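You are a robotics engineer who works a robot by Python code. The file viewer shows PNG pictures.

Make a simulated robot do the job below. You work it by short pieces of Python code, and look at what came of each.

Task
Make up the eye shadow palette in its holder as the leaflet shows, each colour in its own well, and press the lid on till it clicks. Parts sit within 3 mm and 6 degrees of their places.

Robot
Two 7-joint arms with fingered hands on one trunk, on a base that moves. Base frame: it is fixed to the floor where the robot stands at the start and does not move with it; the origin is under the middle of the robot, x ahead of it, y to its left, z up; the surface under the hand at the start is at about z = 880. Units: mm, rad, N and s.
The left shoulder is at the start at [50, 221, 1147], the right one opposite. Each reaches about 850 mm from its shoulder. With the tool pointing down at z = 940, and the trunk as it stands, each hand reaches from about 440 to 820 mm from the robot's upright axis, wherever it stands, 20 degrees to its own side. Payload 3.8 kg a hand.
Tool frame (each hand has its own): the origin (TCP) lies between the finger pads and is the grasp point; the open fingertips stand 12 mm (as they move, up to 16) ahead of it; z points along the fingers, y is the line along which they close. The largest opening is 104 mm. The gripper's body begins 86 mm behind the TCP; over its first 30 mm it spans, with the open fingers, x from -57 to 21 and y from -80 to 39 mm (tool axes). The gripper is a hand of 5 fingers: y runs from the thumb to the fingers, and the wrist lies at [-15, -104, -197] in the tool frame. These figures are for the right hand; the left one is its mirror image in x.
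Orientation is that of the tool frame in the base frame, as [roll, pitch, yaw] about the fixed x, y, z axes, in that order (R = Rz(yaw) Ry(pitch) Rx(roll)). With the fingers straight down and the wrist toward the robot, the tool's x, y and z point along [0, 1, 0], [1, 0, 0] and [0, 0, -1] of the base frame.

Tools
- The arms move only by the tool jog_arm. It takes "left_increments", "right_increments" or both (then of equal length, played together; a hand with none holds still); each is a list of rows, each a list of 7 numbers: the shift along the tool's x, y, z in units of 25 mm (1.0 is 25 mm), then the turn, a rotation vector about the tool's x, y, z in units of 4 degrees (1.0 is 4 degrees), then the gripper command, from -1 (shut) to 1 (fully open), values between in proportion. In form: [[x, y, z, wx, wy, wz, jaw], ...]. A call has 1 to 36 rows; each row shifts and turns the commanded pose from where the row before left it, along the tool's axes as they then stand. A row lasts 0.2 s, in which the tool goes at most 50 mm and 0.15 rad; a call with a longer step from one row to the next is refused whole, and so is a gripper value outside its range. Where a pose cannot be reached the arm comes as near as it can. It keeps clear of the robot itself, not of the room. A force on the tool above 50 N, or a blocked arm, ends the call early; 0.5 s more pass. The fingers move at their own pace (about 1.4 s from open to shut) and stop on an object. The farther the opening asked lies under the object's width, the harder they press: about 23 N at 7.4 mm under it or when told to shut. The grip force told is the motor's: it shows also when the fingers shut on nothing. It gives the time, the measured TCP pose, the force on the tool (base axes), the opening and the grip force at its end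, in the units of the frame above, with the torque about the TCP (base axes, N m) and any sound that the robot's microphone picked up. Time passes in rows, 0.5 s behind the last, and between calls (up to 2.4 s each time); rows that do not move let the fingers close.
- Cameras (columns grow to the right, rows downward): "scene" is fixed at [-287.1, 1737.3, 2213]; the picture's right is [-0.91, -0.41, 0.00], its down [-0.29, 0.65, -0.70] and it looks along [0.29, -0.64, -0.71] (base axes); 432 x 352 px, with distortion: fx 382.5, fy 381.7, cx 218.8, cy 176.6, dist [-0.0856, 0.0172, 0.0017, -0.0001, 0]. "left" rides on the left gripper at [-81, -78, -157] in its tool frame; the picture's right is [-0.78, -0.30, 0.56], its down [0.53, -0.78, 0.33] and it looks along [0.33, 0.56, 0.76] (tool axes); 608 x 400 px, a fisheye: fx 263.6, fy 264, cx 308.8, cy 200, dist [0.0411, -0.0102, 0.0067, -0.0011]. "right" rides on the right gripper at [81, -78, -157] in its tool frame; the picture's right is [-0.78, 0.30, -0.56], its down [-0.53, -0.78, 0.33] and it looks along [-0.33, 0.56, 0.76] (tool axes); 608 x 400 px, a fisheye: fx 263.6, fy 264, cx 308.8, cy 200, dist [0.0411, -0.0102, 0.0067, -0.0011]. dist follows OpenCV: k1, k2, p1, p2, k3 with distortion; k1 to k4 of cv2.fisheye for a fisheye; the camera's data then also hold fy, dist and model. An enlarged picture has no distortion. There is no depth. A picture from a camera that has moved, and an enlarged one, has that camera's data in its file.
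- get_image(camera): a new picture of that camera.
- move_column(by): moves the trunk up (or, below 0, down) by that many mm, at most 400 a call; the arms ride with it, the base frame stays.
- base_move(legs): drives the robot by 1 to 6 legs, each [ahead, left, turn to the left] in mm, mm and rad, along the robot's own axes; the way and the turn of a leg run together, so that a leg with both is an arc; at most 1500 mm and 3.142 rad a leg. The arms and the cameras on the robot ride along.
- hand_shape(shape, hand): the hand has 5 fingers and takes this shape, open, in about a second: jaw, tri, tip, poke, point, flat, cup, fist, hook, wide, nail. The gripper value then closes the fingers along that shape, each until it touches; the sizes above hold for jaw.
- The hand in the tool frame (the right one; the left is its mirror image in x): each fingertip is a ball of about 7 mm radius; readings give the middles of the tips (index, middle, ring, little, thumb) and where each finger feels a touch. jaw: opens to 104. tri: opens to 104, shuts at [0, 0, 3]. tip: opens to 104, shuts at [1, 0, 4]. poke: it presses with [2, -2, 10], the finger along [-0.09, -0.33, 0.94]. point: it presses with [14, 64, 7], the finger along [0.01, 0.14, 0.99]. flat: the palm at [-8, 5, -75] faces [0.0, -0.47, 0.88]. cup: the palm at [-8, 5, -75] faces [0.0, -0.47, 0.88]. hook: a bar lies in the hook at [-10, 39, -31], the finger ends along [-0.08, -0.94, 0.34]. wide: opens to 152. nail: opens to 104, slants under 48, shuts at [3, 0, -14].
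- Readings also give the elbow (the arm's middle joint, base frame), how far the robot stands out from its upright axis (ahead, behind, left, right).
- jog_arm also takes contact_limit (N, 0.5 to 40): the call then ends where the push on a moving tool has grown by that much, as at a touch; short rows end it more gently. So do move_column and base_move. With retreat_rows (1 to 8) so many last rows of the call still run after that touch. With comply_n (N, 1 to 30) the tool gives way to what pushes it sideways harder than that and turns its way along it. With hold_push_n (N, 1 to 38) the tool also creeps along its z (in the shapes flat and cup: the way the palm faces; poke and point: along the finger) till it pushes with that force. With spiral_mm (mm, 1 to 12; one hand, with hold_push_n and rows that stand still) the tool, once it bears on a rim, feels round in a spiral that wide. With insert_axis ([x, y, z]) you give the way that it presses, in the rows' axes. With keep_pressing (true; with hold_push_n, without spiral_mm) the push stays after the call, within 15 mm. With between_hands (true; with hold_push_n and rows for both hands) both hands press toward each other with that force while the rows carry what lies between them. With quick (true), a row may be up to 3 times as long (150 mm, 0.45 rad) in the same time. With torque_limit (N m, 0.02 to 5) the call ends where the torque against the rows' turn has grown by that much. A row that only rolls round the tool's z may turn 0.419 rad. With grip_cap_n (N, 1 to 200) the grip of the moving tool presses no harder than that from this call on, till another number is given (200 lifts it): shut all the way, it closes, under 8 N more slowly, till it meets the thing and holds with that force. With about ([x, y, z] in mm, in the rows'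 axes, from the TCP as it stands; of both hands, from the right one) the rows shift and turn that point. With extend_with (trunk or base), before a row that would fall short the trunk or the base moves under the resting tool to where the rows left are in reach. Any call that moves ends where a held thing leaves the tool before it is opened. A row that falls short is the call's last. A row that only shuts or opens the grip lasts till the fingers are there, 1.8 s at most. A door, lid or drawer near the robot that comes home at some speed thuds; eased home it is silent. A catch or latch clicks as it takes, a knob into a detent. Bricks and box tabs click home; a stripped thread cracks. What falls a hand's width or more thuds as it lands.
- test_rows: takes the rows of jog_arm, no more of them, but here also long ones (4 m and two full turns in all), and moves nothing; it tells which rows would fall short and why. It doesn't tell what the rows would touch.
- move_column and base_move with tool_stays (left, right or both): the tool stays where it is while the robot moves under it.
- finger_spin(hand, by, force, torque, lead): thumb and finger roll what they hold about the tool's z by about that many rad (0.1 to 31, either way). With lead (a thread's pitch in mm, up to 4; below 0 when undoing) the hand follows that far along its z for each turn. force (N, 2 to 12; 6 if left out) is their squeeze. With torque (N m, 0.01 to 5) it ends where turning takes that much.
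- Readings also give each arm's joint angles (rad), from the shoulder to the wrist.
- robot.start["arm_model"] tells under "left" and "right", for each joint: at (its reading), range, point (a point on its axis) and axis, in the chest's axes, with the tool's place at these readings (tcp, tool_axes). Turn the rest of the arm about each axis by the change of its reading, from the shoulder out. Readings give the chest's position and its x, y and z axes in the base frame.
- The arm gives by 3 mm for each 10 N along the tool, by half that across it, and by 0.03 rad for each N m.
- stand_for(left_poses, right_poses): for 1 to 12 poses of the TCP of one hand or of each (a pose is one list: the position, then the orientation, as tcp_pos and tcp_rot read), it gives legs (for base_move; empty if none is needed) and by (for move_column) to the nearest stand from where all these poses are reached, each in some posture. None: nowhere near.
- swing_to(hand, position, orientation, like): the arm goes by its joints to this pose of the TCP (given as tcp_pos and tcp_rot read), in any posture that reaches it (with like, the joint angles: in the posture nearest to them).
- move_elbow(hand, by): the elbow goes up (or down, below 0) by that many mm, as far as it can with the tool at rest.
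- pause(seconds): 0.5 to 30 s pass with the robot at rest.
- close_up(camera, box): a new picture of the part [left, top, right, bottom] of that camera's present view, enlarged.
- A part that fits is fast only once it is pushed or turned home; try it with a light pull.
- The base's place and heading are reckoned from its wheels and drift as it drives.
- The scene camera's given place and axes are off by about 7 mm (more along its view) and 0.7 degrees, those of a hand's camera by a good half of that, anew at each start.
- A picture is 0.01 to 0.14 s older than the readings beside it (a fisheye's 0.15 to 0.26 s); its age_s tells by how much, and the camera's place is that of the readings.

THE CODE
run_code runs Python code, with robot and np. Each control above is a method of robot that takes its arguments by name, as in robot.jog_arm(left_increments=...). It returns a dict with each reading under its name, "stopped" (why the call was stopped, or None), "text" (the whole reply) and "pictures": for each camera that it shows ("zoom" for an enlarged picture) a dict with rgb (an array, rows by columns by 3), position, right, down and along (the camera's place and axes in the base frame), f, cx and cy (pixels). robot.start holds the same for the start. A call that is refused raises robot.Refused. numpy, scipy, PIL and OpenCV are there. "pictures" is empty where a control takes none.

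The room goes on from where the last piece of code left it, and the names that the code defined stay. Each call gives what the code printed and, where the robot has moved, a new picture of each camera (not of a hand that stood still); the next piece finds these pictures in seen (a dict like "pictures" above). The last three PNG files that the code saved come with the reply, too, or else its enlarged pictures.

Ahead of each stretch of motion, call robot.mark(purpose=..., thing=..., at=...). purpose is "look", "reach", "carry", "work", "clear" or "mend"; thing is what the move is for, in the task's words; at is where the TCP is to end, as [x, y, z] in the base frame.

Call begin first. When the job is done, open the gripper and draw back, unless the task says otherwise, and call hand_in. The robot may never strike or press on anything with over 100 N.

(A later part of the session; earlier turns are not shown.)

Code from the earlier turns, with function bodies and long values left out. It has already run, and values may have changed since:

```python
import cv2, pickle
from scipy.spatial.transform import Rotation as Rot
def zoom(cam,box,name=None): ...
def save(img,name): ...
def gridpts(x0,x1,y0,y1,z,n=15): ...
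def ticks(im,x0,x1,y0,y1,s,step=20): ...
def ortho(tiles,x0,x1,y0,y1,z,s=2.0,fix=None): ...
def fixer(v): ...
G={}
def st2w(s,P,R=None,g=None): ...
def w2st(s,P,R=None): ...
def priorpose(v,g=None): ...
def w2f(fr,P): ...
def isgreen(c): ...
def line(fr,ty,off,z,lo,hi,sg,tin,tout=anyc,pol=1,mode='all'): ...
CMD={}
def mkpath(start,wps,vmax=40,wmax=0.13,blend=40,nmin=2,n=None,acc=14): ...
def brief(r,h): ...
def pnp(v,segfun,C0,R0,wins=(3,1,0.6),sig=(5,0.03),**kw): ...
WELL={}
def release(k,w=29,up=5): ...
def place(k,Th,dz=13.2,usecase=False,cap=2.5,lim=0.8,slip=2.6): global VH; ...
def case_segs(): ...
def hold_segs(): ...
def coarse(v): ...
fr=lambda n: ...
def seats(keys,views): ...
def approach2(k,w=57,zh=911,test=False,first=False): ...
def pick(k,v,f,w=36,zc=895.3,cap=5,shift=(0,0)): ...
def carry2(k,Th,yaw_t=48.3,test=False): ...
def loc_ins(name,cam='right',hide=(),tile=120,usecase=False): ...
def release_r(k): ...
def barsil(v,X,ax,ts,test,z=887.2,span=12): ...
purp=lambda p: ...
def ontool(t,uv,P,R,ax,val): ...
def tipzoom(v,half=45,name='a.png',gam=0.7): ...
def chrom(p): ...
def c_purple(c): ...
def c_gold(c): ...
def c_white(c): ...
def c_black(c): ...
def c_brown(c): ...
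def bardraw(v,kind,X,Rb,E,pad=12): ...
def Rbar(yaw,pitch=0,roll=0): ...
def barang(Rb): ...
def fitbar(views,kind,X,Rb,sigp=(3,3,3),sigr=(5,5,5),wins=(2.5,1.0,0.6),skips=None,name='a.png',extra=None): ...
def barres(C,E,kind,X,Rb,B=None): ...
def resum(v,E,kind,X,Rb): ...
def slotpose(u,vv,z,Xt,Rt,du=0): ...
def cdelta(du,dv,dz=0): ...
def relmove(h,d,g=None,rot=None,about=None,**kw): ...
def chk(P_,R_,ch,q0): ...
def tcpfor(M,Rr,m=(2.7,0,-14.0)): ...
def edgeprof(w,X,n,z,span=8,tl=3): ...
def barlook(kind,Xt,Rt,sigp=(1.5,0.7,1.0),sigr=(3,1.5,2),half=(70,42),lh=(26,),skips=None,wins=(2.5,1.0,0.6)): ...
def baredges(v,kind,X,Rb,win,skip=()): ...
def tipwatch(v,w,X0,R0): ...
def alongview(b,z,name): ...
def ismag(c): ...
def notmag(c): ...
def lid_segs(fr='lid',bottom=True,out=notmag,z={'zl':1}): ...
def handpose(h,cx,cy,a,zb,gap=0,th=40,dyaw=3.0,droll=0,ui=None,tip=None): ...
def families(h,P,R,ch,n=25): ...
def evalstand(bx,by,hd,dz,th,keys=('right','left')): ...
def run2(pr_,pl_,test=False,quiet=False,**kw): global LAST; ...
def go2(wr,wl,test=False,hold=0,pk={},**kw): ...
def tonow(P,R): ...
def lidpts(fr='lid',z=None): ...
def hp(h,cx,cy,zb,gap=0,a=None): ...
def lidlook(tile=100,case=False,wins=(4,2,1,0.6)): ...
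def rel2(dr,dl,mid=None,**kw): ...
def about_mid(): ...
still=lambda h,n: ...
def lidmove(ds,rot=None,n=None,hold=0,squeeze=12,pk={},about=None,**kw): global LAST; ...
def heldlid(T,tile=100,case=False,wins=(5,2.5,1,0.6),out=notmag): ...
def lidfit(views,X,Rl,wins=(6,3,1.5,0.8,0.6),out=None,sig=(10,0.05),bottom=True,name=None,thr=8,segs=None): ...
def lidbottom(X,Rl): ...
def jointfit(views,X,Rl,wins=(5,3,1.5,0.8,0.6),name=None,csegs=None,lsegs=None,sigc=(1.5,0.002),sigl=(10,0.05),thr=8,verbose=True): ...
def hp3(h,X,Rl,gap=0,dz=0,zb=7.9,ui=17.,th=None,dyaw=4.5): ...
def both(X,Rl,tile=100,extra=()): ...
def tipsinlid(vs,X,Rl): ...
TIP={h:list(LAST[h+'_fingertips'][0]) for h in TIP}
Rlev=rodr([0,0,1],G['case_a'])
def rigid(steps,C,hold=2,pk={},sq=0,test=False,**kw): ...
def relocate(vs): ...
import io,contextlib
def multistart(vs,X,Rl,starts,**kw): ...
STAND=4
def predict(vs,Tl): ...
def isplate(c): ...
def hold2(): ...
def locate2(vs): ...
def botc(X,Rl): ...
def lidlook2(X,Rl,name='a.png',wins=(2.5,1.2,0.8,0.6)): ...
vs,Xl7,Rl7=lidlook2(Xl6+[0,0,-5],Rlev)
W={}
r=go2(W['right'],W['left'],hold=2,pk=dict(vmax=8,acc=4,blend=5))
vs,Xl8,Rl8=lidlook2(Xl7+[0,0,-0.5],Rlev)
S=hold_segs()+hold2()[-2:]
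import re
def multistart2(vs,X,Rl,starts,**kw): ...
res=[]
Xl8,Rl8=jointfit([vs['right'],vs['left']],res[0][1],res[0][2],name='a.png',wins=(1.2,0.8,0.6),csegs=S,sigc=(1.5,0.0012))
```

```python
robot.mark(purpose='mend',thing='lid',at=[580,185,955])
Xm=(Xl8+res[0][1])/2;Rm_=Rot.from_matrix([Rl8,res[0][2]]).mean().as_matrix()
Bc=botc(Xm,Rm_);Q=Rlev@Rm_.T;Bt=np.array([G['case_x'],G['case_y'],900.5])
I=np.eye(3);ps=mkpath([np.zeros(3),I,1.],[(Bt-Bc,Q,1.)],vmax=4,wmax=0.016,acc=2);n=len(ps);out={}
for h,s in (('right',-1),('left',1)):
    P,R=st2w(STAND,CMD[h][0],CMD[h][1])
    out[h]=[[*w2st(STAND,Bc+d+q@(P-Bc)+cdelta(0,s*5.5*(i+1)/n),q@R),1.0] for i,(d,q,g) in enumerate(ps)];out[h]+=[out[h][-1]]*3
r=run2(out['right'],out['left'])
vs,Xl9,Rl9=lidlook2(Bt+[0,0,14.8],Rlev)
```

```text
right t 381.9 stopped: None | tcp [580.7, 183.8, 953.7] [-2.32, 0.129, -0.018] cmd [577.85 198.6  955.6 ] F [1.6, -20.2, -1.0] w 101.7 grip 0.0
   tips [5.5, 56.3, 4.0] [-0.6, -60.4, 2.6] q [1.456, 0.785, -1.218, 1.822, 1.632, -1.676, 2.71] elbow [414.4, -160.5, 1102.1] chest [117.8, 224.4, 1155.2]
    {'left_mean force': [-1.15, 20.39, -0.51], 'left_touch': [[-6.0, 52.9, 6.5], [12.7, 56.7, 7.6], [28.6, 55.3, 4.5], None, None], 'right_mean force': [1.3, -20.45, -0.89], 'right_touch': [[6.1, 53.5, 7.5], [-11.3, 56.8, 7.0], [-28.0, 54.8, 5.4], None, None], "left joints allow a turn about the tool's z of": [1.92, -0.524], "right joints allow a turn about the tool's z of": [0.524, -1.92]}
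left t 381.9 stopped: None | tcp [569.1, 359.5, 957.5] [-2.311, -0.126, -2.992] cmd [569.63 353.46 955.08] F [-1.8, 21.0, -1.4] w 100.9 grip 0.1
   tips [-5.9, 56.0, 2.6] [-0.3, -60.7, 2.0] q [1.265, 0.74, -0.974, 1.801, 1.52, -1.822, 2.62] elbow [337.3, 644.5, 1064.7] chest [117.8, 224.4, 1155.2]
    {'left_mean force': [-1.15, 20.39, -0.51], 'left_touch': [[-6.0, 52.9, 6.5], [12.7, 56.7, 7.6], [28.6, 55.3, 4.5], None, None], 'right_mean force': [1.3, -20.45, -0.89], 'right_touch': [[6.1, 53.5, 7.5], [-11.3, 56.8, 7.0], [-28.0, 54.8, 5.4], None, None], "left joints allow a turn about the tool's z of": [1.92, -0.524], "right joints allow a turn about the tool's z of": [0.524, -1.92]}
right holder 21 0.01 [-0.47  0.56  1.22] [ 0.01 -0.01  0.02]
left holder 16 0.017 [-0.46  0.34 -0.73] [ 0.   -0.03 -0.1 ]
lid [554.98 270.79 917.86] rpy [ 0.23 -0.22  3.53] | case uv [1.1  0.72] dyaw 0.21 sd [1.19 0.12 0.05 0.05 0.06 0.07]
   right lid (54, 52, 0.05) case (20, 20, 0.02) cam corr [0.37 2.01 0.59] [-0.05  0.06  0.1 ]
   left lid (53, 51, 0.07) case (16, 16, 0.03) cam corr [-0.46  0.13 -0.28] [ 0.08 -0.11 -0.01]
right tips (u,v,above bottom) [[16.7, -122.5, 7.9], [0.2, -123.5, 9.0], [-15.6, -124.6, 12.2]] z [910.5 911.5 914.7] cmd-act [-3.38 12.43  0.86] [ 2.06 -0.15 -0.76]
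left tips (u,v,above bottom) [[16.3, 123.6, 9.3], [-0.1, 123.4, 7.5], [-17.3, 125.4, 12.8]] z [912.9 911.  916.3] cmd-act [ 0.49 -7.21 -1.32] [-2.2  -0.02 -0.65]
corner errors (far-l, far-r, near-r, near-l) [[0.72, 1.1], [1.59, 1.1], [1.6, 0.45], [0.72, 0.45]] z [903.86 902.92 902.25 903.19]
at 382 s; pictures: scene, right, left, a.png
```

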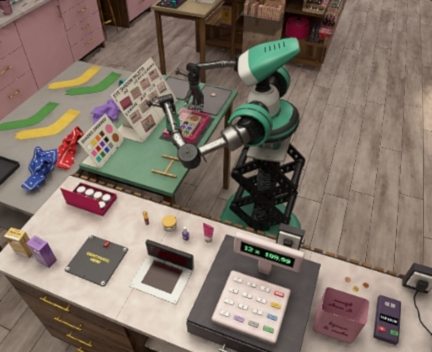

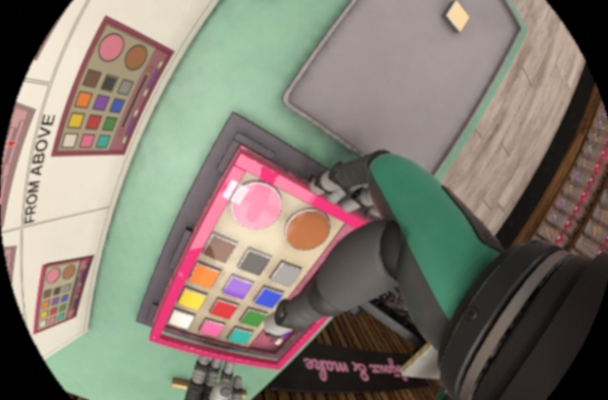

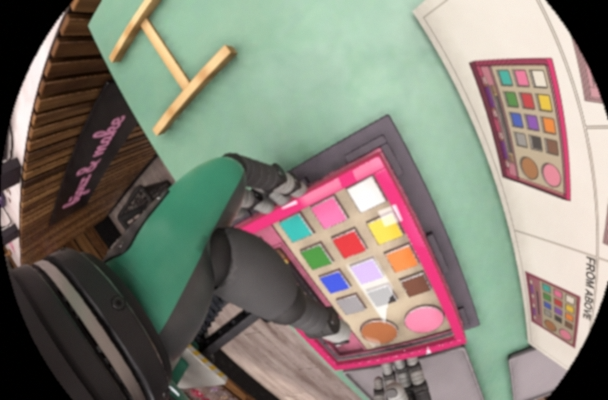

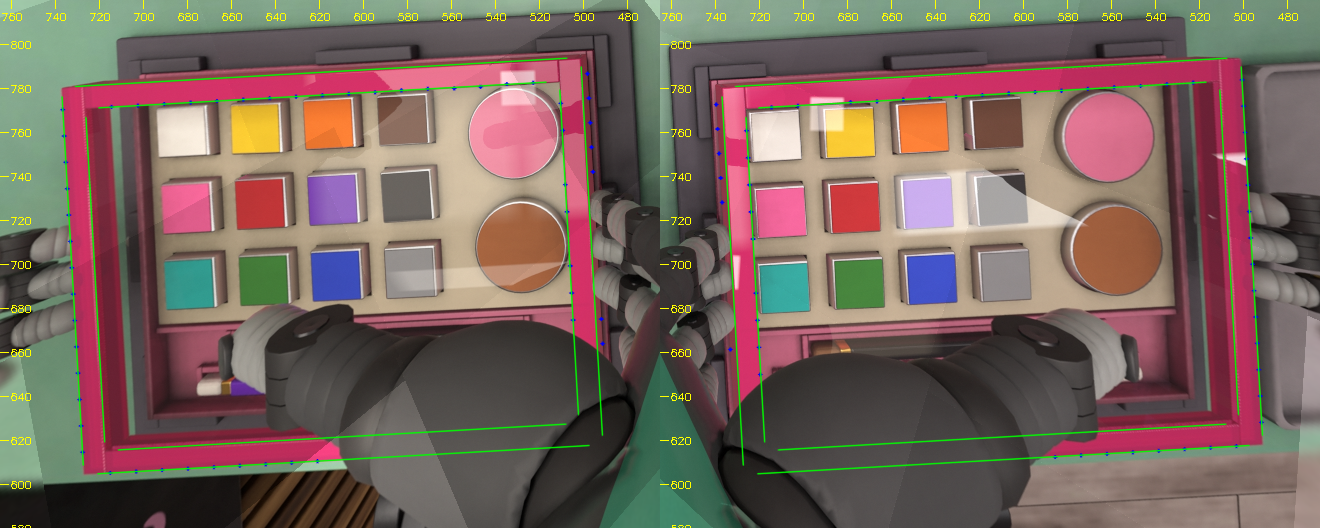

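```python
def hold3(v):
    uv=w2f('hold',v['C']);S=[]
    zf={'ztab':1} if uv[0]>G['cPU'] else {'zp':1}
    S.append(line('hold',0,{'cPU':1,'cPu0':1},zf,-130,130,1,isplate,isgreen,0,'any'))
    for s in (1,-1): S.append(line('hold',1,{'cPV':s,'cPv0':1},{'ztab':1} if s*uv[1]>G['cPV'] else {'zp':1},-100 if s*uv[1]<0 else 25,102,s,isplate,isgreen,0,'any'))
    return S
import inspect
src=inspect.getsource(jointfit).replace("measure(w,CS,win=min(win,1.2),thr=thr)","measure(w,CS(w) if callable(CS) else CS,win=min(win,1.2),thr=thr)")
exec(src)
def lidlook3(X,Rl,name='a.png',wins=(2.5,1.2,0.8,0.6),vs=None):
    vs=vs or both(X,Rl,tile=100)
    for h,v in vs.items():
        v['C'],v['Rc']=priorpose(v);v['C']=v['C']+([-0.8,1.1,0.3] if h=='right' else [-0.6,1.5,-0.4])
        w=pnp(v,hold3(v),v['C'],v['Rc'],wins=(2.5,1.2,0.8),sig=(2,0.0012));v['C'],v['Rc']=w['C'],w['Rc']
        print(h,'holder',w.get('n'),round(w['med'],3),w['C']-priorpose(v)[0],np.degrees(Rot.from_matrix(w['Rc']@priorpose(v)[1].T).as_rotvec()))
    Xq,Rq=jointfit([vs['right'],vs['left']],X,Rl,name=name,wins=wins,csegs=hold3,sigc=(1.5,0.0012));tipsinlid(vs,Xq,Rq)
    B=lidbottom(Xq,Rq);e=w2f('case',B)-np.array([[1,1],[1,-1],[-1,-1],[-1,1]])*[88.2,118.2];print('corner errors (far-l, far-r, near-r, near-l)',e.round(2).tolist(),'z',B[:,2].round(2))
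    return vs,Xq,Rq
vs,Xl9,Rl9=lidlook3(Xl9,Rl9,vs=vs)
```

```text
right holder 43 0.022 [-0.98  0.54  1.24] [ 0.   -0.02  0.  ]
left holder 37 0.009 [-0.47  0.25 -0.77] [-0.    0.03 -0.2 ]
lid [553.97 270.97 917.88] rpy [ 0.18 -0.17  3.4 ] | case uv [0.1  0.95] dyaw 0.08 sd [0.05 0.08 0.06 0.05 0.08 0.06]
   right lid (54, 52, 0.08) case (43, 43, 0.04) cam corr [-0.9   2.32  1.24] [-0.18  0.02  0.01]
   left lid (51, 49, 0.06) case (38, 38, 0.05) cam corr [-0.8   0.24 -0.74] [-0.01 -0.03 -0.17]
right tips (u,v,above bottom) [[16.9, -122.6, 8.3], [0.4, -123.6, 9.4], [-15.4, -124.7, 12.6]] z [911.  912.1 915.2] cmd-act [-2.31 12.31  0.4 ] [ 2.19 -0.12 -0.67]
left tips (u,v,above bottom) [[16.3, 123.5, 9.1], [-0.1, 123.3, 7.3], [-17.3, 125.3, 12.6]] z [912.7 910.7 916.1] cmd-act [ 1.22 -7.35 -1.08] [-2.12 -0.09 -0.49]
corner errors (far-l, far-r, near-r, near-l) [[-0.02, 1.13], [0.32, 1.13], [0.32, 0.87], [-0.02, 0.87]] z [903.73 902.98 902.44 903.19]
at 382 s; pictures: a.png
```

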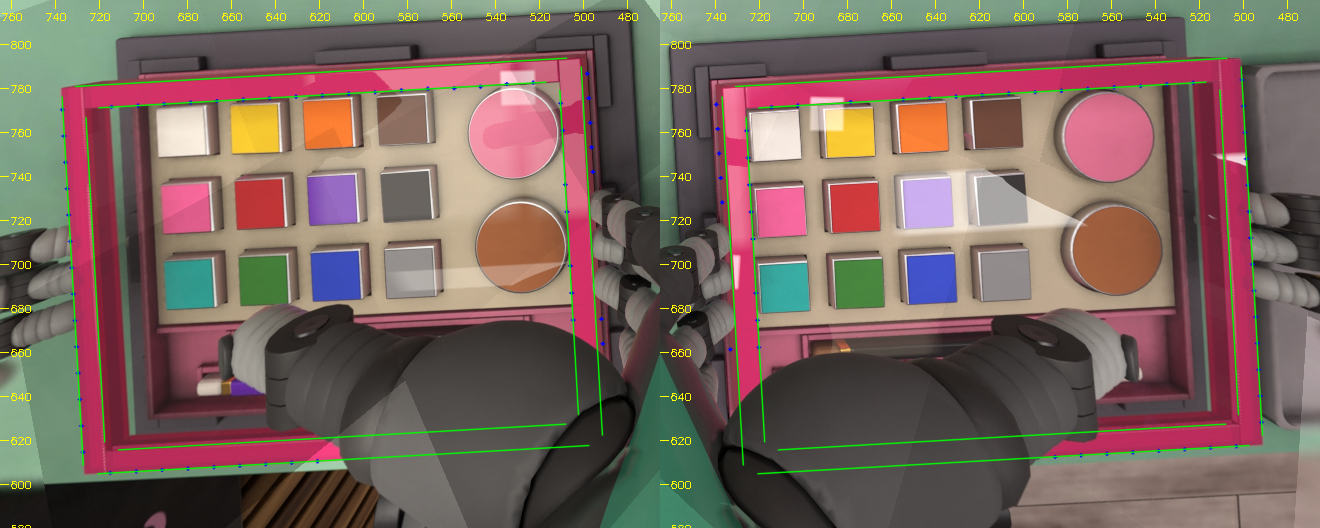

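```python
Bc=botc(Xl9,Rl9);I=np.eye(3)
r=rigid([(cdelta(-0.1,-0.9,-3.0),I),(cdelta(-0.1,-0.9,-9.6),I)],Bc,hold=3,pk=dict(n=7,blend=1),contact_limit=5)
if r['stopped']: r=robot.pause(seconds=0.5);LAST=r;[brief(r,h) for h in TIP]
print([l for l in r['text'].split('\n') if 'sound' in l or 'click' in l])
vs,Xl10,Rl10=lidlook3(Xl9+[0,-0.8,-8.5],Rlev)
```

```text
right t 384.0 stopped: None | tcp [580.7, 184.9, 945.6] [-2.317, 0.129, -0.02] cmd [577.8 197.7 946. ] F [0.9, -18.8, 0.6] w 101.8 grip 0.0
   tips [5.4, 56.0, 3.2] [-0.6, -60.4, 2.6] q [1.438, 0.791, -1.225, 1.824, 1.618, -1.658, 2.705] elbow [414.3, -157.6, 1098.0] chest [117.6, 224.4, 1155.2]
    {'left_mean force': [-1.27, 19.71, -0.28], 'left_touch': [[-6.2, 53.6, 7.1], [10.9, 57.0, 7.3], [28.3, 55.5, 5.0], None, None], 'right_mean force': [1.16, -19.53, -0.16], 'right_touch': [[5.6, 54.1, 7.0], [-10.7, 56.3, 7.2], None, None, None], "left joints allow a turn about the tool's z of": [1.92, -0.524], "right joints allow a turn about the tool's z of": [0.524, -1.92]}
left t 384.0 stopped: None | tcp [569.1, 357.6, 946.1] [-2.311, -0.126, -2.992] cmd [569.59 352.56 945.48] F [-0.6, 19.1, -0.3] w 101.8 grip 0.0
   tips [-6.2, 57.3, 3.1] [-0.3, -60.7, 2.0] q [1.248, 0.74, -0.983, 1.801, 1.503, -1.803, 2.613] elbow [333.8, 645.8, 1058.6] chest [117.6, 224.4, 1155.2]
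    {'left_mean force': [-1.27, 19.71, -0.28], 'left_touch': [[-6.2, 53.6, 7.1], [10.9, 57.0, 7.3], [28.3, 55.5, 5.0], None, None], 'right_mean force': [1.16, -19.53, -0.16], 'right_touch': [[5.6, 54.1, 7.0], [-10.7, 56.3, 7.2], None, None, None], "left joints allow a turn about the tool's z of": [1.92, -0.524], "right joints allow a turn about the tool's z of": [0.524, -1.92]}
[]
right holder 28 0.011 [-0.82 -0.41 -0.29] [-0.01 -0.    0.05]
left holder 29 0.01 [-0.55  1.37  0.68] [-0.01  0.   -0.17]
lid [554.21 270.44 907.21] rpy [0.03 0.26 3.32] | case uv [0.32 0.41] dyaw 0.00 sd [0.06 0.09 0.23 0.11 0.15 0.05]
   right lid (52, 52, 0.03) case (23, 23, 0.02) cam corr [-1.04  1.29 -1.52] [-0.01 -0.03  0.06]
   left lid (55, 53, 0.05) case (28, 28, 0.01) cam corr [-0.04  1.18 -0.29] [ 0.02  0.14 -0.17]
right tips (u,v,above bottom) [[16.7, -122.2, 8.6], [0.1, -121.9, 7.7], [-16.7, -124.3, 11.9]] z [900.8 900.1 904.3] cmd-act [-2.16 11.55  1.56] [ 1.85 -0.07 -0.58]
left tips (u,v,above bottom) [[16.6, 123.2, 8.1], [0.1, 122.4, 7.5], [-17.1, 124.4, 12.8]] z [900.5 900.  905.4] cmd-act [ 0.44 -6.81  0.18] [-2.14 -0.27 -0.49]
corner errors (far-l, far-r, near-r, near-l) [[0.25, 0.42], [0.25, 0.42], [0.25, 0.42], [0.25, 0.42]] z [892.07 891.94 892.76 892.88]
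at 384 s; pictures: scene, right, left, a.png
```

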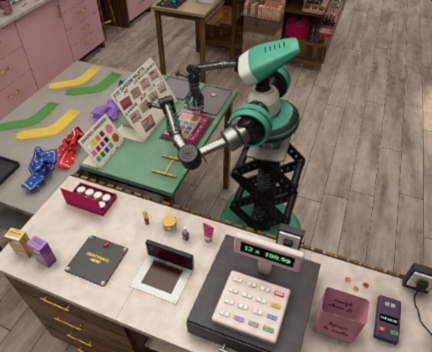

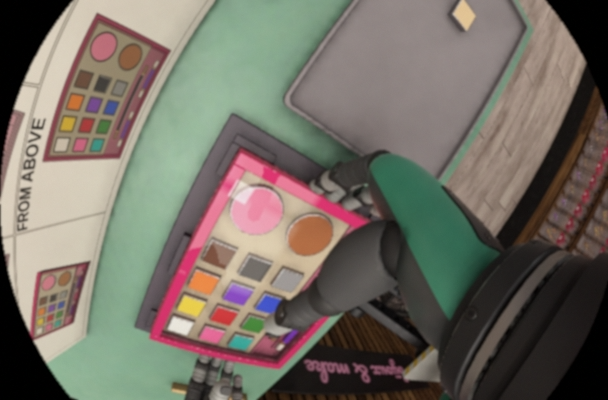

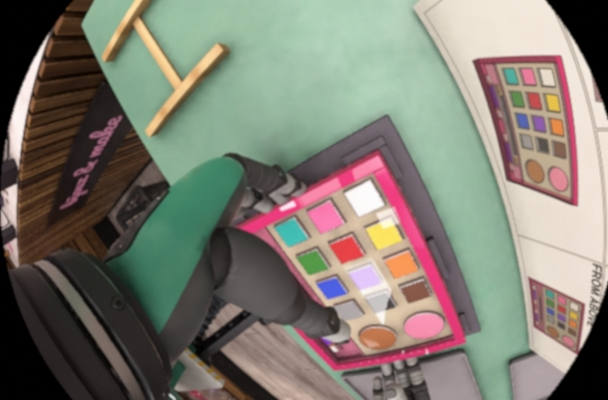

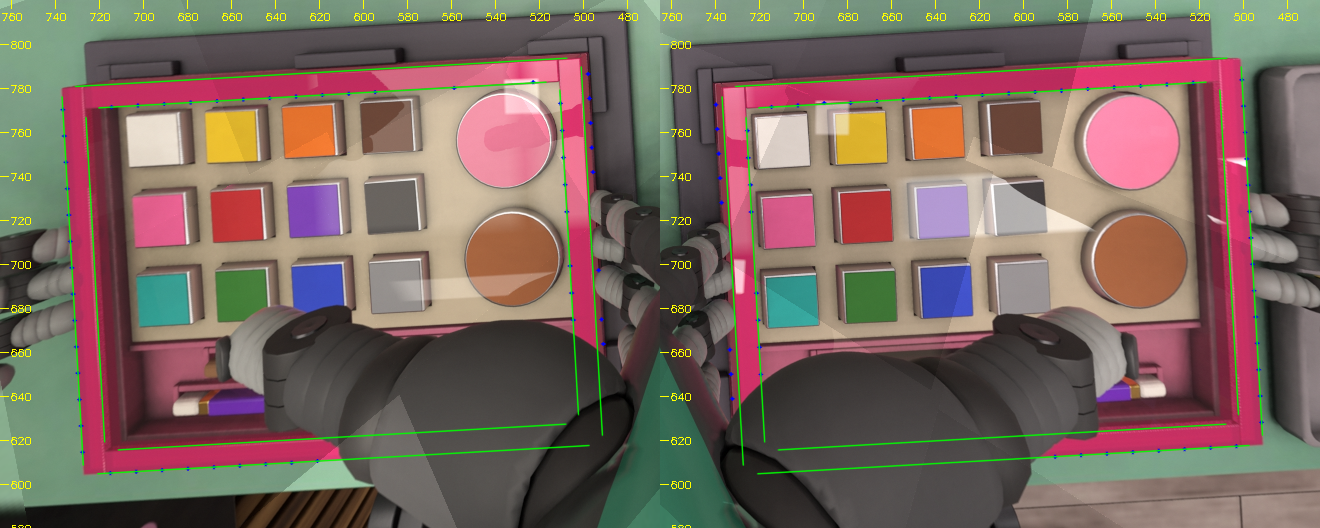

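```python
robot.mark(purpose='clear',thing='lid',at=[580,170,947])
r=rel2(cdelta(0,-27,0.8),cdelta(0,27,0.8),hold=2,pk=dict(vmax=9,acc=4))
free=not r.get('right_touch') and not r.get('left_touch') and abs(r['left_ft_force'][1])<3
print('free',free,[l for l in r['text'].split('\n') if 'sound' in l or 'click' in l])
if free:
    robot.mark(purpose='reach',thing='lid',at=[576,200,965])
    W={}
    for h,s in (('right',-1),('left',1)):
        P,R=st2w(STAND,CMD[h][0],CMD[h][1]);T=P+np.array(r[h+'_fingertips'])@R.T
        off=np.array([-0.9,2.4,0.5]) if True else 0   # commanded minus actual, from the views
        Pn,Rn=hp3(h,np.array([G['case_x'],G['case_y'],906.7]),Rlev,gap=-15,zb=14.8+15.5,ui=17,dyaw=3.5)
        W[h]=[(P+[0,0,23],R,1.0),(Pn+off,Rn,1.0)];print(h,P,Pn)
    r=go2(W['right'],W['left'],hold=2,pk=dict(vmax=10,wmax=0.05,acc=4,blend=6))
    vs,Xl11,Rl11=lidlook3(Xl10+[0,0,-0.5],Rlev)
```

```text
right t 385.9 stopped: None | tcp [580.3, 167.1, 946.4] [-2.28, 0.129, -0.015] cmd [579.42 170.74 946.8 ] F [0.1, -0.1, 0.3] w 102.9 grip 0.0
   tips [6.0, 55.9, 3.6] [-0.6, -60.4, 2.6] q [1.41, 0.859, -1.199, 1.85, 1.641, -1.634, 2.655] elbow [398.3, -176.1, 1098.6] chest [117.6, 224.4, 1155.2]
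    {'left_mean force': [0.29, 0.1, 0.2], 'right_mean force': [0.17, -0.38, 0.01], "left joints allow a turn about the tool's z of": [1.745, -0.698], "right joints allow a turn about the tool's z of": [1.047, -1.92]}
left t 385.9 stopped: None | tcp [567.0, 374.6, 946.7] [-2.272, -0.129, -3.0] cmd [567.97 379.51 946.28] F [-1.3, 0.6, -0.3] w 102.8 grip 0.0
   tips [-6.2, 57.3, 3.1] [-0.3, -60.7, 2.0] q [1.216, 0.803, -0.948, 1.815, 1.534, -1.778, 2.562] elbow [318.1, 657.1, 1059.8] chest [117.6, 224.4, 1155.2]
    {'left_mean force': [0.29, 0.1, 0.2], 'right_mean force': [0.17, -0.38, 0.01], "left joints allow a turn about the tool's z of": [1.745, -0.698], "right joints allow a turn about the tool's z of": [1.047, -1.92]}
free True []
right [578.27 169.64 946.8 ] [571.28 197.15 969.36]
left [567.27 378.43 946.28] [562.95 345.14 969.44]
right t 388.0 stopped: None | tcp [571.5, 197.4, 971.3] [-2.268, 0.004, 0.007] cmd [571.46 200.63 969.86] F [0.2, -0.2, 0.0] w 102.9 grip 0.1
   tips [6.0, 54.4, 3.9] [-0.6, -60.4, 2.6] q [1.468, 0.836, -1.211, 1.957, 1.578, -1.587, 2.745] elbow [406.5, -171.4, 1105.5] chest [116.8, 225.3, 1154.3]
    {'left_mean force': [-0.14, -0.39, -0.11], 'right_mean force': [0.07, 0.18, 0.09], "left joints allow a turn about the tool's z of": [1.92, -0.524], "right joints allow a turn about the tool's z of": [1.047, -2.094]}
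left t 388.0 stopped: None | tcp [561.1, 345.1, 970.6] [-2.265, 0.001, -3.012] cmd [562.82 348.61 969.94] F [-0.1, 0.1, 0.3] w 102.9 grip 0.0
   tips [-6.2, 57.3, 3.1] [-0.3, -60.7, 2.0] q [1.239, 0.782, -0.937, 1.943, 1.468, -1.744, 2.655] elbow [325.4, 655.7, 1060.4] chest [116.8, 225.3, 1154.3]
    {'left_mean force': [-0.14, -0.39, -0.11], 'right_mean force': [0.07, 0.18, 0.09], "left joints allow a turn about the tool's z of": [1.92, -0.524], "right joints allow a turn about the tool's z of": [1.047, -2.094]}
right holder 29 0.01 [-1.35  1.42  0.2 ] [0.   0.   0.01]
left holder 29 0.015 [0.28 0.79 0.59] [-0.   -0.   -0.12]
lid [554.04 269.98 907.54] rpy [-0.08  0.11  3.27] | case uv [ 0.11 -0.04] dyaw -0.04 sd [0.06 0.09 0.19 0.09 0.17 0.06]
   right lid (36, 32, 0.04) case (29, 29, 0.02) cam corr [-1.49  1.42  0.16] [ 0.01 -0.03  0.01]
   left lid (35, 34, 0.05) case (29, 29, 0.02) cam corr [1.21 0.8  0.62] [-0.01  0.21 -0.12]
right tips (u,v,above bottom) [[16.3, -105.5, 33.2], [-0.7, -107.0, 29.5], [-17.8, -109.9, 31.4]] z [926.1 922.4 924.4] cmd-act [-0.03  2.01 -0.43] [-0.06 -0.2  -0.47]
left tips (u,v,above bottom) [[15.3, 109.2, 32.6], [-1.0, 108.6, 30.0], [-18.7, 111.0, 33.0]] z [925.2 922.6 925.6] cmd-act [ 0.68  2.4  -1.27] [ 0.23 -0.13 -0.37]
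corner errors (far-l, far-r, near-r, near-l) [[0.17, -0.13], [-0.0, -0.13], [-0.0, 0.01], [0.17, 0.01]] z [892.39 892.74 893.1  892.75]
at 388 s; pictures: scene, right, left, a.png
```

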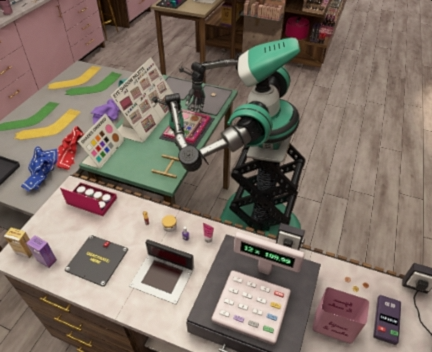

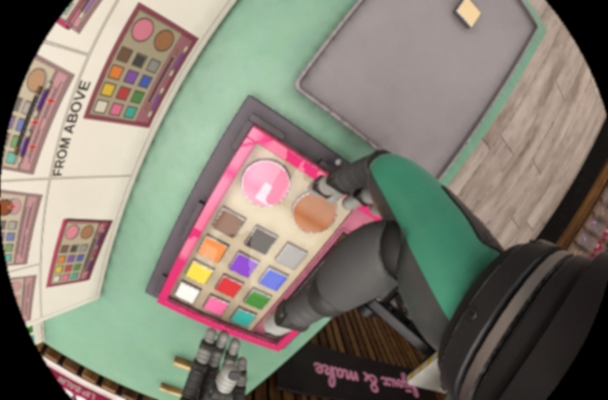

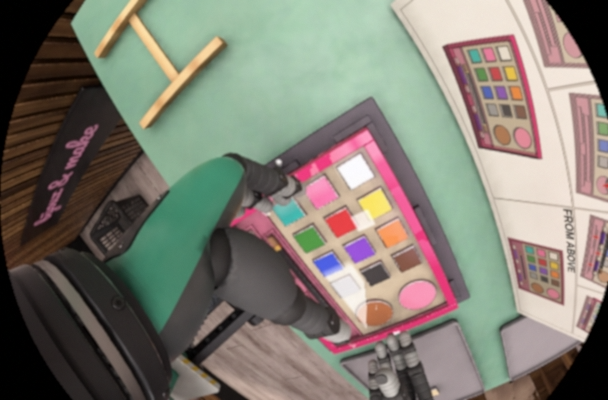

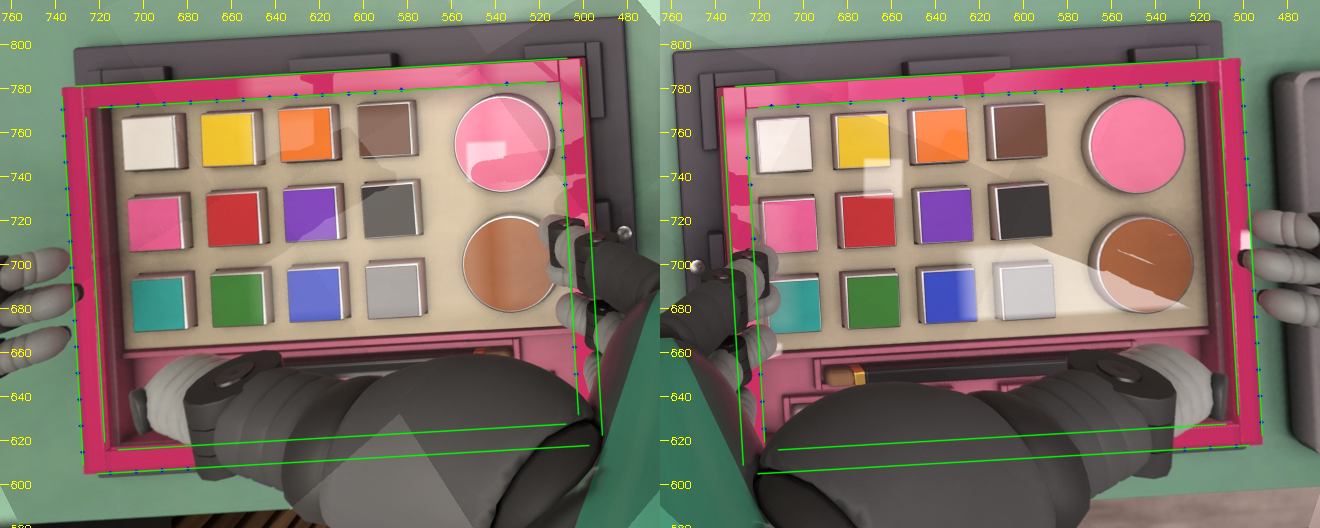

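```python
robot.mark(purpose='work',thing='lid',at=[571,198,958])
def down2(zs,**kw):
    out={h:[[CMD[h][0]+[0,0,-z],CMD[h][1],1.0] for z in zs] for h in TIP}
    return run2(out['right'],out['left'],**kw)
r=down2([2.5,5,7,8.5,10,11.5,13,14.5,16,17.5,17.5,17.5],contact_limit=18)
print(r['text'][:600]);print([l for l in r['text'].split('\n') if 'sound' in l or 'click' in l])
```

```text
right t 390.9 stopped: None | tcp [572.3, 195.9, 959.5] [-2.282, 0.001, 0.011] cmd [571.46 200.63 952.36] F [2.8, -2.2, 14.8] w 102.1 grip 0.0
   tips [6.0, 54.4, 3.9] [-0.6, -60.4, 2.6] q [1.45, 0.833, -1.225, 1.95, 1.552, -1.578, 2.737] elbow [402.1, -170.6, 1102.7] chest [116.0, 223.8, 1155.3]
    {'left_mean force': [-0.56, 0.93, 14.96], 'left_touch': [[-8.7, 62.6, 8.3], [9.9, 60.3, 10.8], [28.9, 64.4, 7.8], None, None], 'right_mean force': [1.47, -2.93, 14.84], 'right_touch': [None, [-8.5, 60.3, 10.9], [-26.6, 63.0, 7.0], None, None], "left joints allow a turn about the tool's z of": [1.92, -0.524], "right joints allow a turn about the tool's z of": [0.524, -6.283], 'heard': 'snap'}
left t 390.9 stopped: None | tcp [560.6, 344.4, 959.3] [-2.276, 0.006, -3.014] cmd [562.82 348.61 952.44] F [-0.5, 0.9, 14.8] w 99.5 grip 0.0
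   tips [-6.2, 57.3, 3.1] [-0.3, -60.7, 2.0] q [1.234, 0.791, -0.967, 1.943, 1.447, -1.721, 2.648] elbow [324.9, 659.7, 1061.8] chest [116.0, 223.8, 1155.3]
    {'left_mean force': [-0.56, 0.93, 14.96], 'left_touch': [[-8.7, 62.6, 8.3], [9.9, 60.3, 10.8], [28.9, 64.4, 7.8], None, None], 'right_mean force': [1.47, -2.93, 14.84], 'right_touch': [None, [-8.5, 60.3, 10.9], [-26.6, 63.0, 7.0], None, None], "left joints allow a turn about the tool's z of": [1.92, -0.524], "right joints allow a turn about the tool's z of": [0.524, -6.283], 'heard': 'snap'}
time: 390.9
left_tcp_pos: [560.6, 344.4, 959.3]
left_tcp_rot: [-2.276, 0.006, -3.014]
left_ft_force: [-0.5, 0.9, 14.8]
left_mean force: [-0.56, 0.93, 14.96]
left_moment: [0.48, 0.14, -0.03]
left_gripper_width: 99.5
left_grip_force: 0.0
left_shape: jaw
left_fingertips: [[-6.2, 57.3, 3.1], [11.0, 56.9, 4.1], [27.3, 58.8, -0.2], [42.9, 56.5, -18.9], [-0.3, -60.7, 2.0]]
left_touch: [[-8.7, 62.6, 8.3], [9.9, 60.3, 10.8], [28.9, 64.4, 7.8], -, -]
left_joint angles: [1.234, 0.791, -0.967, 1.943, 1.447, -1.721, 2.648]
left_elbow: [324.9, 659.7, 1061.8]
right_tcp_pos: [572.3, 195.9, 959.5]
right_tcp_ro
[]
at 391 s; pictures: scene, right, left
```

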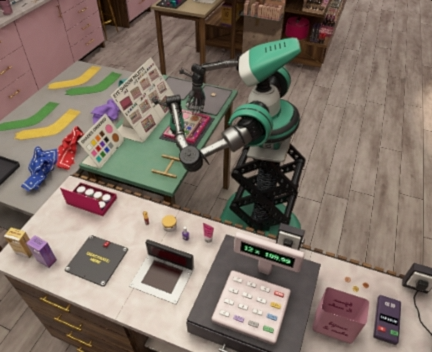

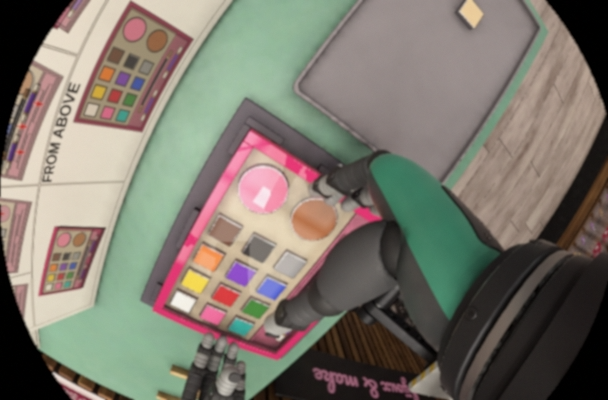

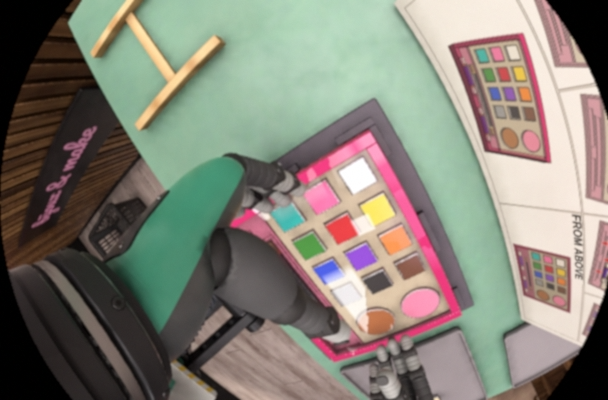

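```python
print([l for l in r['text'].split('\n') if 'heard' in l])
robot.mark(purpose='clear',thing='lid',at=[571,198,971])
r=down2([-5,-11,-16,-18.5,-18.5,-18.5])
vs,Xl12,Rl12=lidlook3(Xl11+[0,0,-0.8],Rlev)
s=zoom('scene',[158,100,214,148]);save(cv2.resize(s['rgb'],None,fx=2.2,fy=2.2,interpolation=cv2.INTER_CUBIC),'b.png')
```

```text
['heard: snap']
right t 392.3 stopped: None | tcp [571.9, 197.4, 972.1] [-2.268, 0.003, 0.007] cmd [571.46 200.63 970.86] F [-0.4, -0.9, 0.4] w 103.2 grip 0.1
   tips [6.0, 54.4, 3.9] [-0.1, -60.1, 2.7] q [1.463, 0.836, -1.203, 1.957, 1.578, -1.59, 2.744] elbow [403.8, -172.2, 1105.1] chest [118.0, 224.7, 1154.5]
    {'left_mean force': [0.49, -0.54, -0.28], 'right_mean force': [0.11, -0.25, 0.23], "left joints allow a turn about the tool's z of": [1.92, -0.524], "right joints allow a turn about the tool's z of": [1.047, -2.094]}
left t 392.3 stopped: None | tcp [562.3, 343.2, 972.5] [-2.267, -0.001, -3.014] cmd [562.82 348.61 970.94] F [0.1, 0.7, 0.3] w 101.5 grip 0.2
   tips [-5.7, 59.1, 3.0] [0.2, -58.6, 1.4] q [1.251, 0.782, -0.949, 1.939, 1.475, -1.744, 2.656] elbow [327.7, 654.9, 1065.9] chest [118.0, 224.7, 1154.5]
    {'left_mean force': [0.49, -0.54, -0.28], 'right_mean force': [0.11, -0.25, 0.23], "left joints allow a turn about the tool's z of": [1.92, -0.524], "right joints allow a turn about the tool's z of": [1.047, -2.094]}
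right holder 29 0.02 [-0.95  0.96 -0.44] [-0.    0.   -0.02]
left holder 29 0.004 [-1.06  1.21 -0.4 ] [ 0.    0.   -0.03]
lid [553.87 270.05 906.24] rpy [-0.06  0.09  3.24] | case uv [-0.05  0.04] dyaw -0.07 sd [0.07 0.08 0.18 0.09 0.15 0.06]
   right lid (39, 35, 0.05) case (29, 29, 0.02) cam corr [-1.05  0.95 -0.56] [ 0.01 -0.02 -0.02]
   left lid (36, 34, 0.05) case (29, 29, 0.02) cam corr [-0.56  1.01 -0.12] [ 0.04  0.13 -0.01]
right tips (u,v,above bottom) [[16.4, -106.3, 35.6], [-1.7, -109.1, 30.8], [-16.6, -110.8, 33.9]] z [927.2 922.4 925.5] cmd-act [ 0.07  2.78 -0.53] [-0.06 -0.15 -0.44]
left tips (u,v,above bottom) [[14.1, 110.1, 33.6], [-2.5, 109.4, 32.6], [-19.0, 110.5, 35.0]] z [924.9 923.9 926.3] cmd-act [ 1.38  2.86 -1.22] [ 0.07 -0.17 -0.36]
corner errors (far-l, far-r, near-r, near-l) [[0.08, -0.09], [-0.22, -0.09], [-0.22, 0.14], [0.08, 0.14]] z [891.17 891.44 891.71 891.44]
at 392 s; pictures: scene, right, left, a.png, b.png
```

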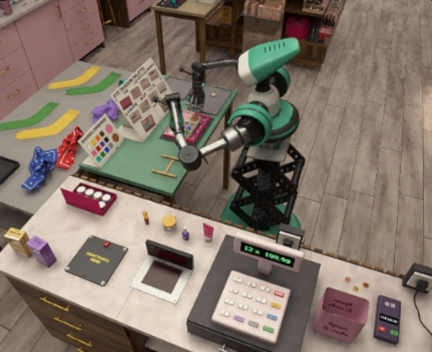

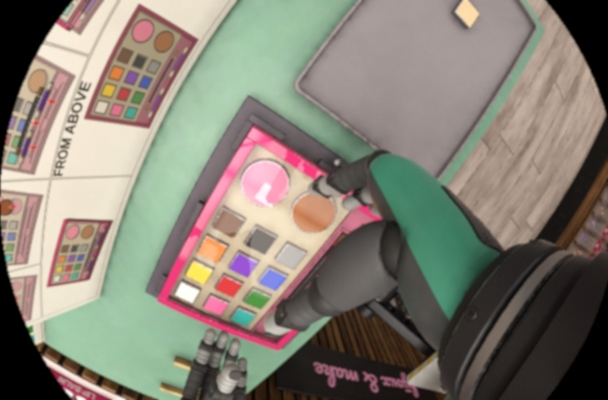

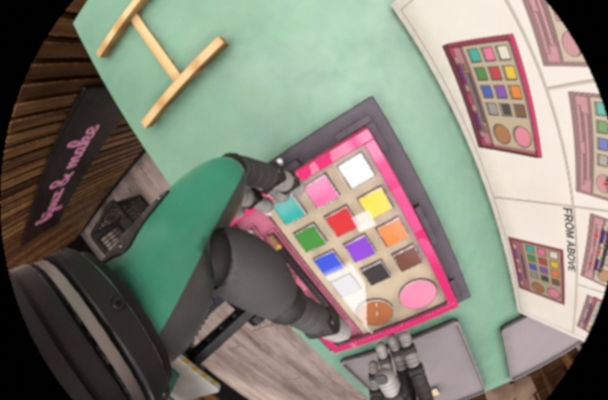

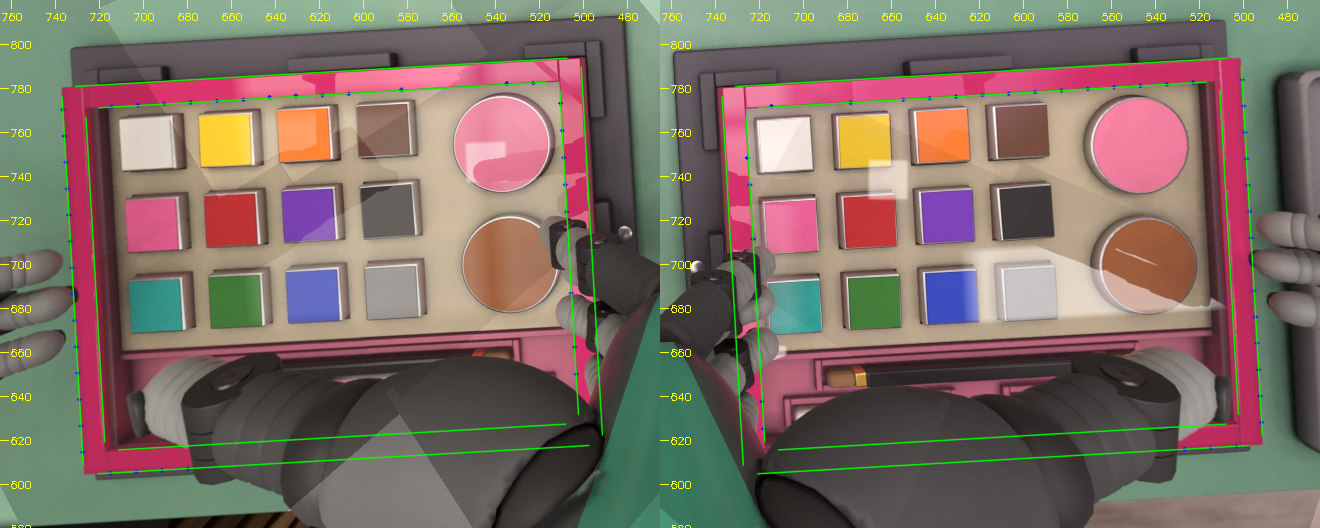

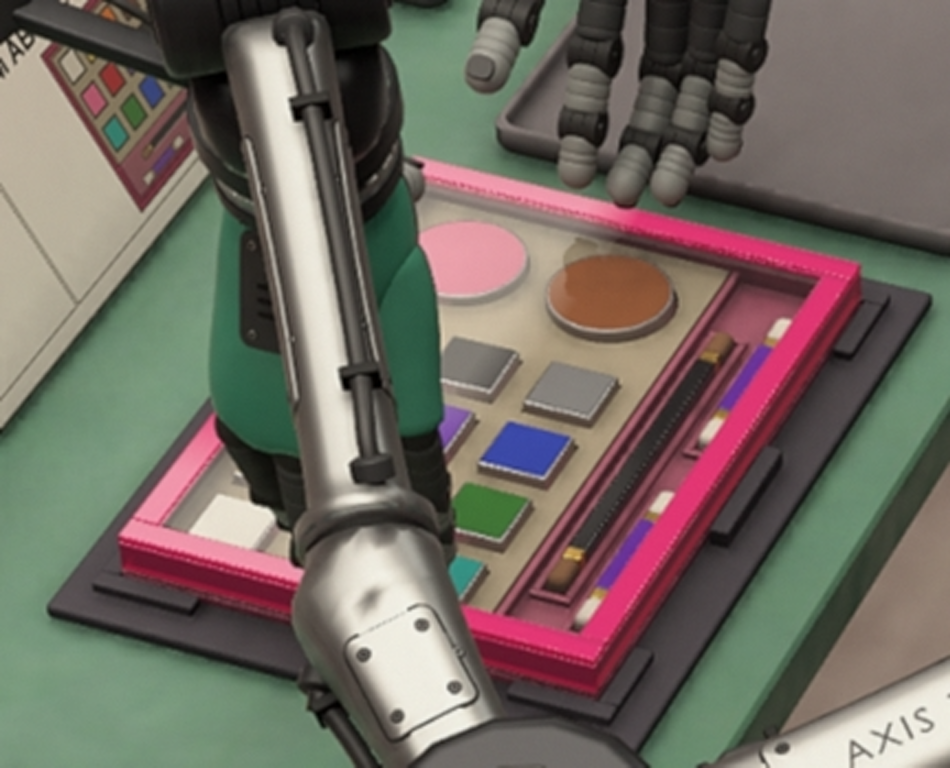

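```python
robot.mark(purpose='clear',thing='palette',at=[535,135,1080])
W={}
for h,s in (('right',-1),('left',1)):
    P,R=st2w(STAND,CMD[h][0],CMD[h][1]);W[h]=[(P+[0,0,35],R,1.0),(P+[-45,s*70,110],R,1.0)]
go2(W['right'],W['left'],test=True)
r=go2(W['right'],W['left'],hold=2,pk=dict(vmax=30,acc=10))
vs=both(Xl12,Rl12,tile=70,extra=[gridpts(430,570,515,665,890)])
for h,v in vs.items():
    v['C']=v['C']+[-0.8,1.1,0]
    w=pnp(v,hold3(v),v['C'],v['Rc'],wins=(4,2,1.2,0.8),sig=(2,0.0012));v['C'],v['Rc']=w['C'],w['Rc'];print(h,w.get('n'),w['C'],w['C']-priorpose(v)[0])
Xf_,Rf_=jointfit([vs['right'],vs['left']],Xl12,Rl12,wins=(2,1.2,0.8,0.6),csegs=hold3,sigc=(1.5,0.0012));print(lidbottom(Xf_,Rf_)[:,2])
for h,v in vs.items():
    Rg=(440,670,125,415);save(ticks(ortho(v['tiles'],*Rg,898,3.6,fixer(v)),*Rg,3.6,20),h+'.png')
print(WELL)
```

```text
7 every row is in reach
left fingertips at the last pose, as now bent (base frame): [[517.0, 450.0, 1035.0], [501.0, 448.0, 1034.0], [484.0, 449.0, 1036.0], [467.0, 459.0, 1051.0], [521.0, 375.0, 1126.0]]
right fingertips at the last pose, as now bent (base frame): [[534.0, 94.0, 1036.0], [517.0, 90.0, 1032.0], [501.0, 87.0, 1035.0], [485.0, 74.0, 1049.0], [528.0, 165.0, 1125.0]]
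right t 394.4 stopped: None | tcp [528.4, 125.2, 1080.1] [-2.268, 0.003, 0.007] cmd [ 526.62  130.54 1080.86] F [-0.3, -0.2, -0.9] w 103.2 grip 0.1
   tips [6.0, 54.4, 3.9] [-0.1, -60.1, 2.7] q [1.599, 1.044, -1.011, 2.079, 1.857, -1.792, 2.744] elbow [367.3, -215.1, 1144.5] chest [118.3, 225.4, 1153.2]
    {'left_mean force': [0.1, 0.1, 0.38], 'right_mean force': [0.23, -0.31, 0.12], "left joints allow a turn about the tool's z of": [1.745, -0.524], "right joints allow a turn about the tool's z of": [0.349, -1.745]}
left t 394.4 stopped: None | tcp [516.6, 412.8, 1081.6] [-2.267, -0.002, -3.016] cmd [ 517.67  418.51 1080.94] F [-0.4, -0.4, -0.1] w 101.1 grip 0.0
   tips [-5.7, 59.1, 3.0] [0.2, -59.9, 1.5] q [1.557, 1.047, -0.965, 2.012, 1.836, -1.834, 2.628] elbow [283.7, 704.3, 1141.6] chest [118.3, 225.4, 1153.2]
    {'left_mean force': [0.1, 0.1, 0.38], 'right_mean force': [0.23, -0.31, 0.12], "left joints allow a turn about the tool's z of": [1.745, -0.524], "right joints allow a turn about the tool's z of": [0.349, -1.745]}
right 29 [ 608.03   55.39 1242.78] [-0.63  1.8   0.77]
left 29 [ 587.1   495.01 1238.13] [-1.1   1.74 -0.3 ]
lid [553.69 270.   905.62] rpy [0.19 0.07 3.27] | case uv [-0.23 -0.  ] dyaw -0.05 sd [0.08 0.07 0.29 0.18 0.16 0.06]
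   right lid (72, 68, 0.06) case (29, 29, 0.02) cam corr [-0.64  1.73  0.25] [ 0.05 -0.02 -0.01]
   left lid (62, 57, 0.04) case (28, 28, 0.02) cam corr [-0.63 -0.33  0.46] [0.33 0.09 0.16]
[891.11 890.31 890.53 891.33]
{'white': (38, 89), 'yellow': (38, 52), 'orange': (38, 15), 'brown': (38, -22), 'pink': (0, 89), 'red': (0, 52), 'purple': (0, 15), 'black': (0, -22), 'teal': (-38, 89), 'green': (-38, 52), 'blue': (-38, 15), 'grey': (-38, -22), 'rpink': (29, -78), 'rbrown': (-29, -78)}
at 394 s; pictures: scene, right, left, right.png, left.png
```

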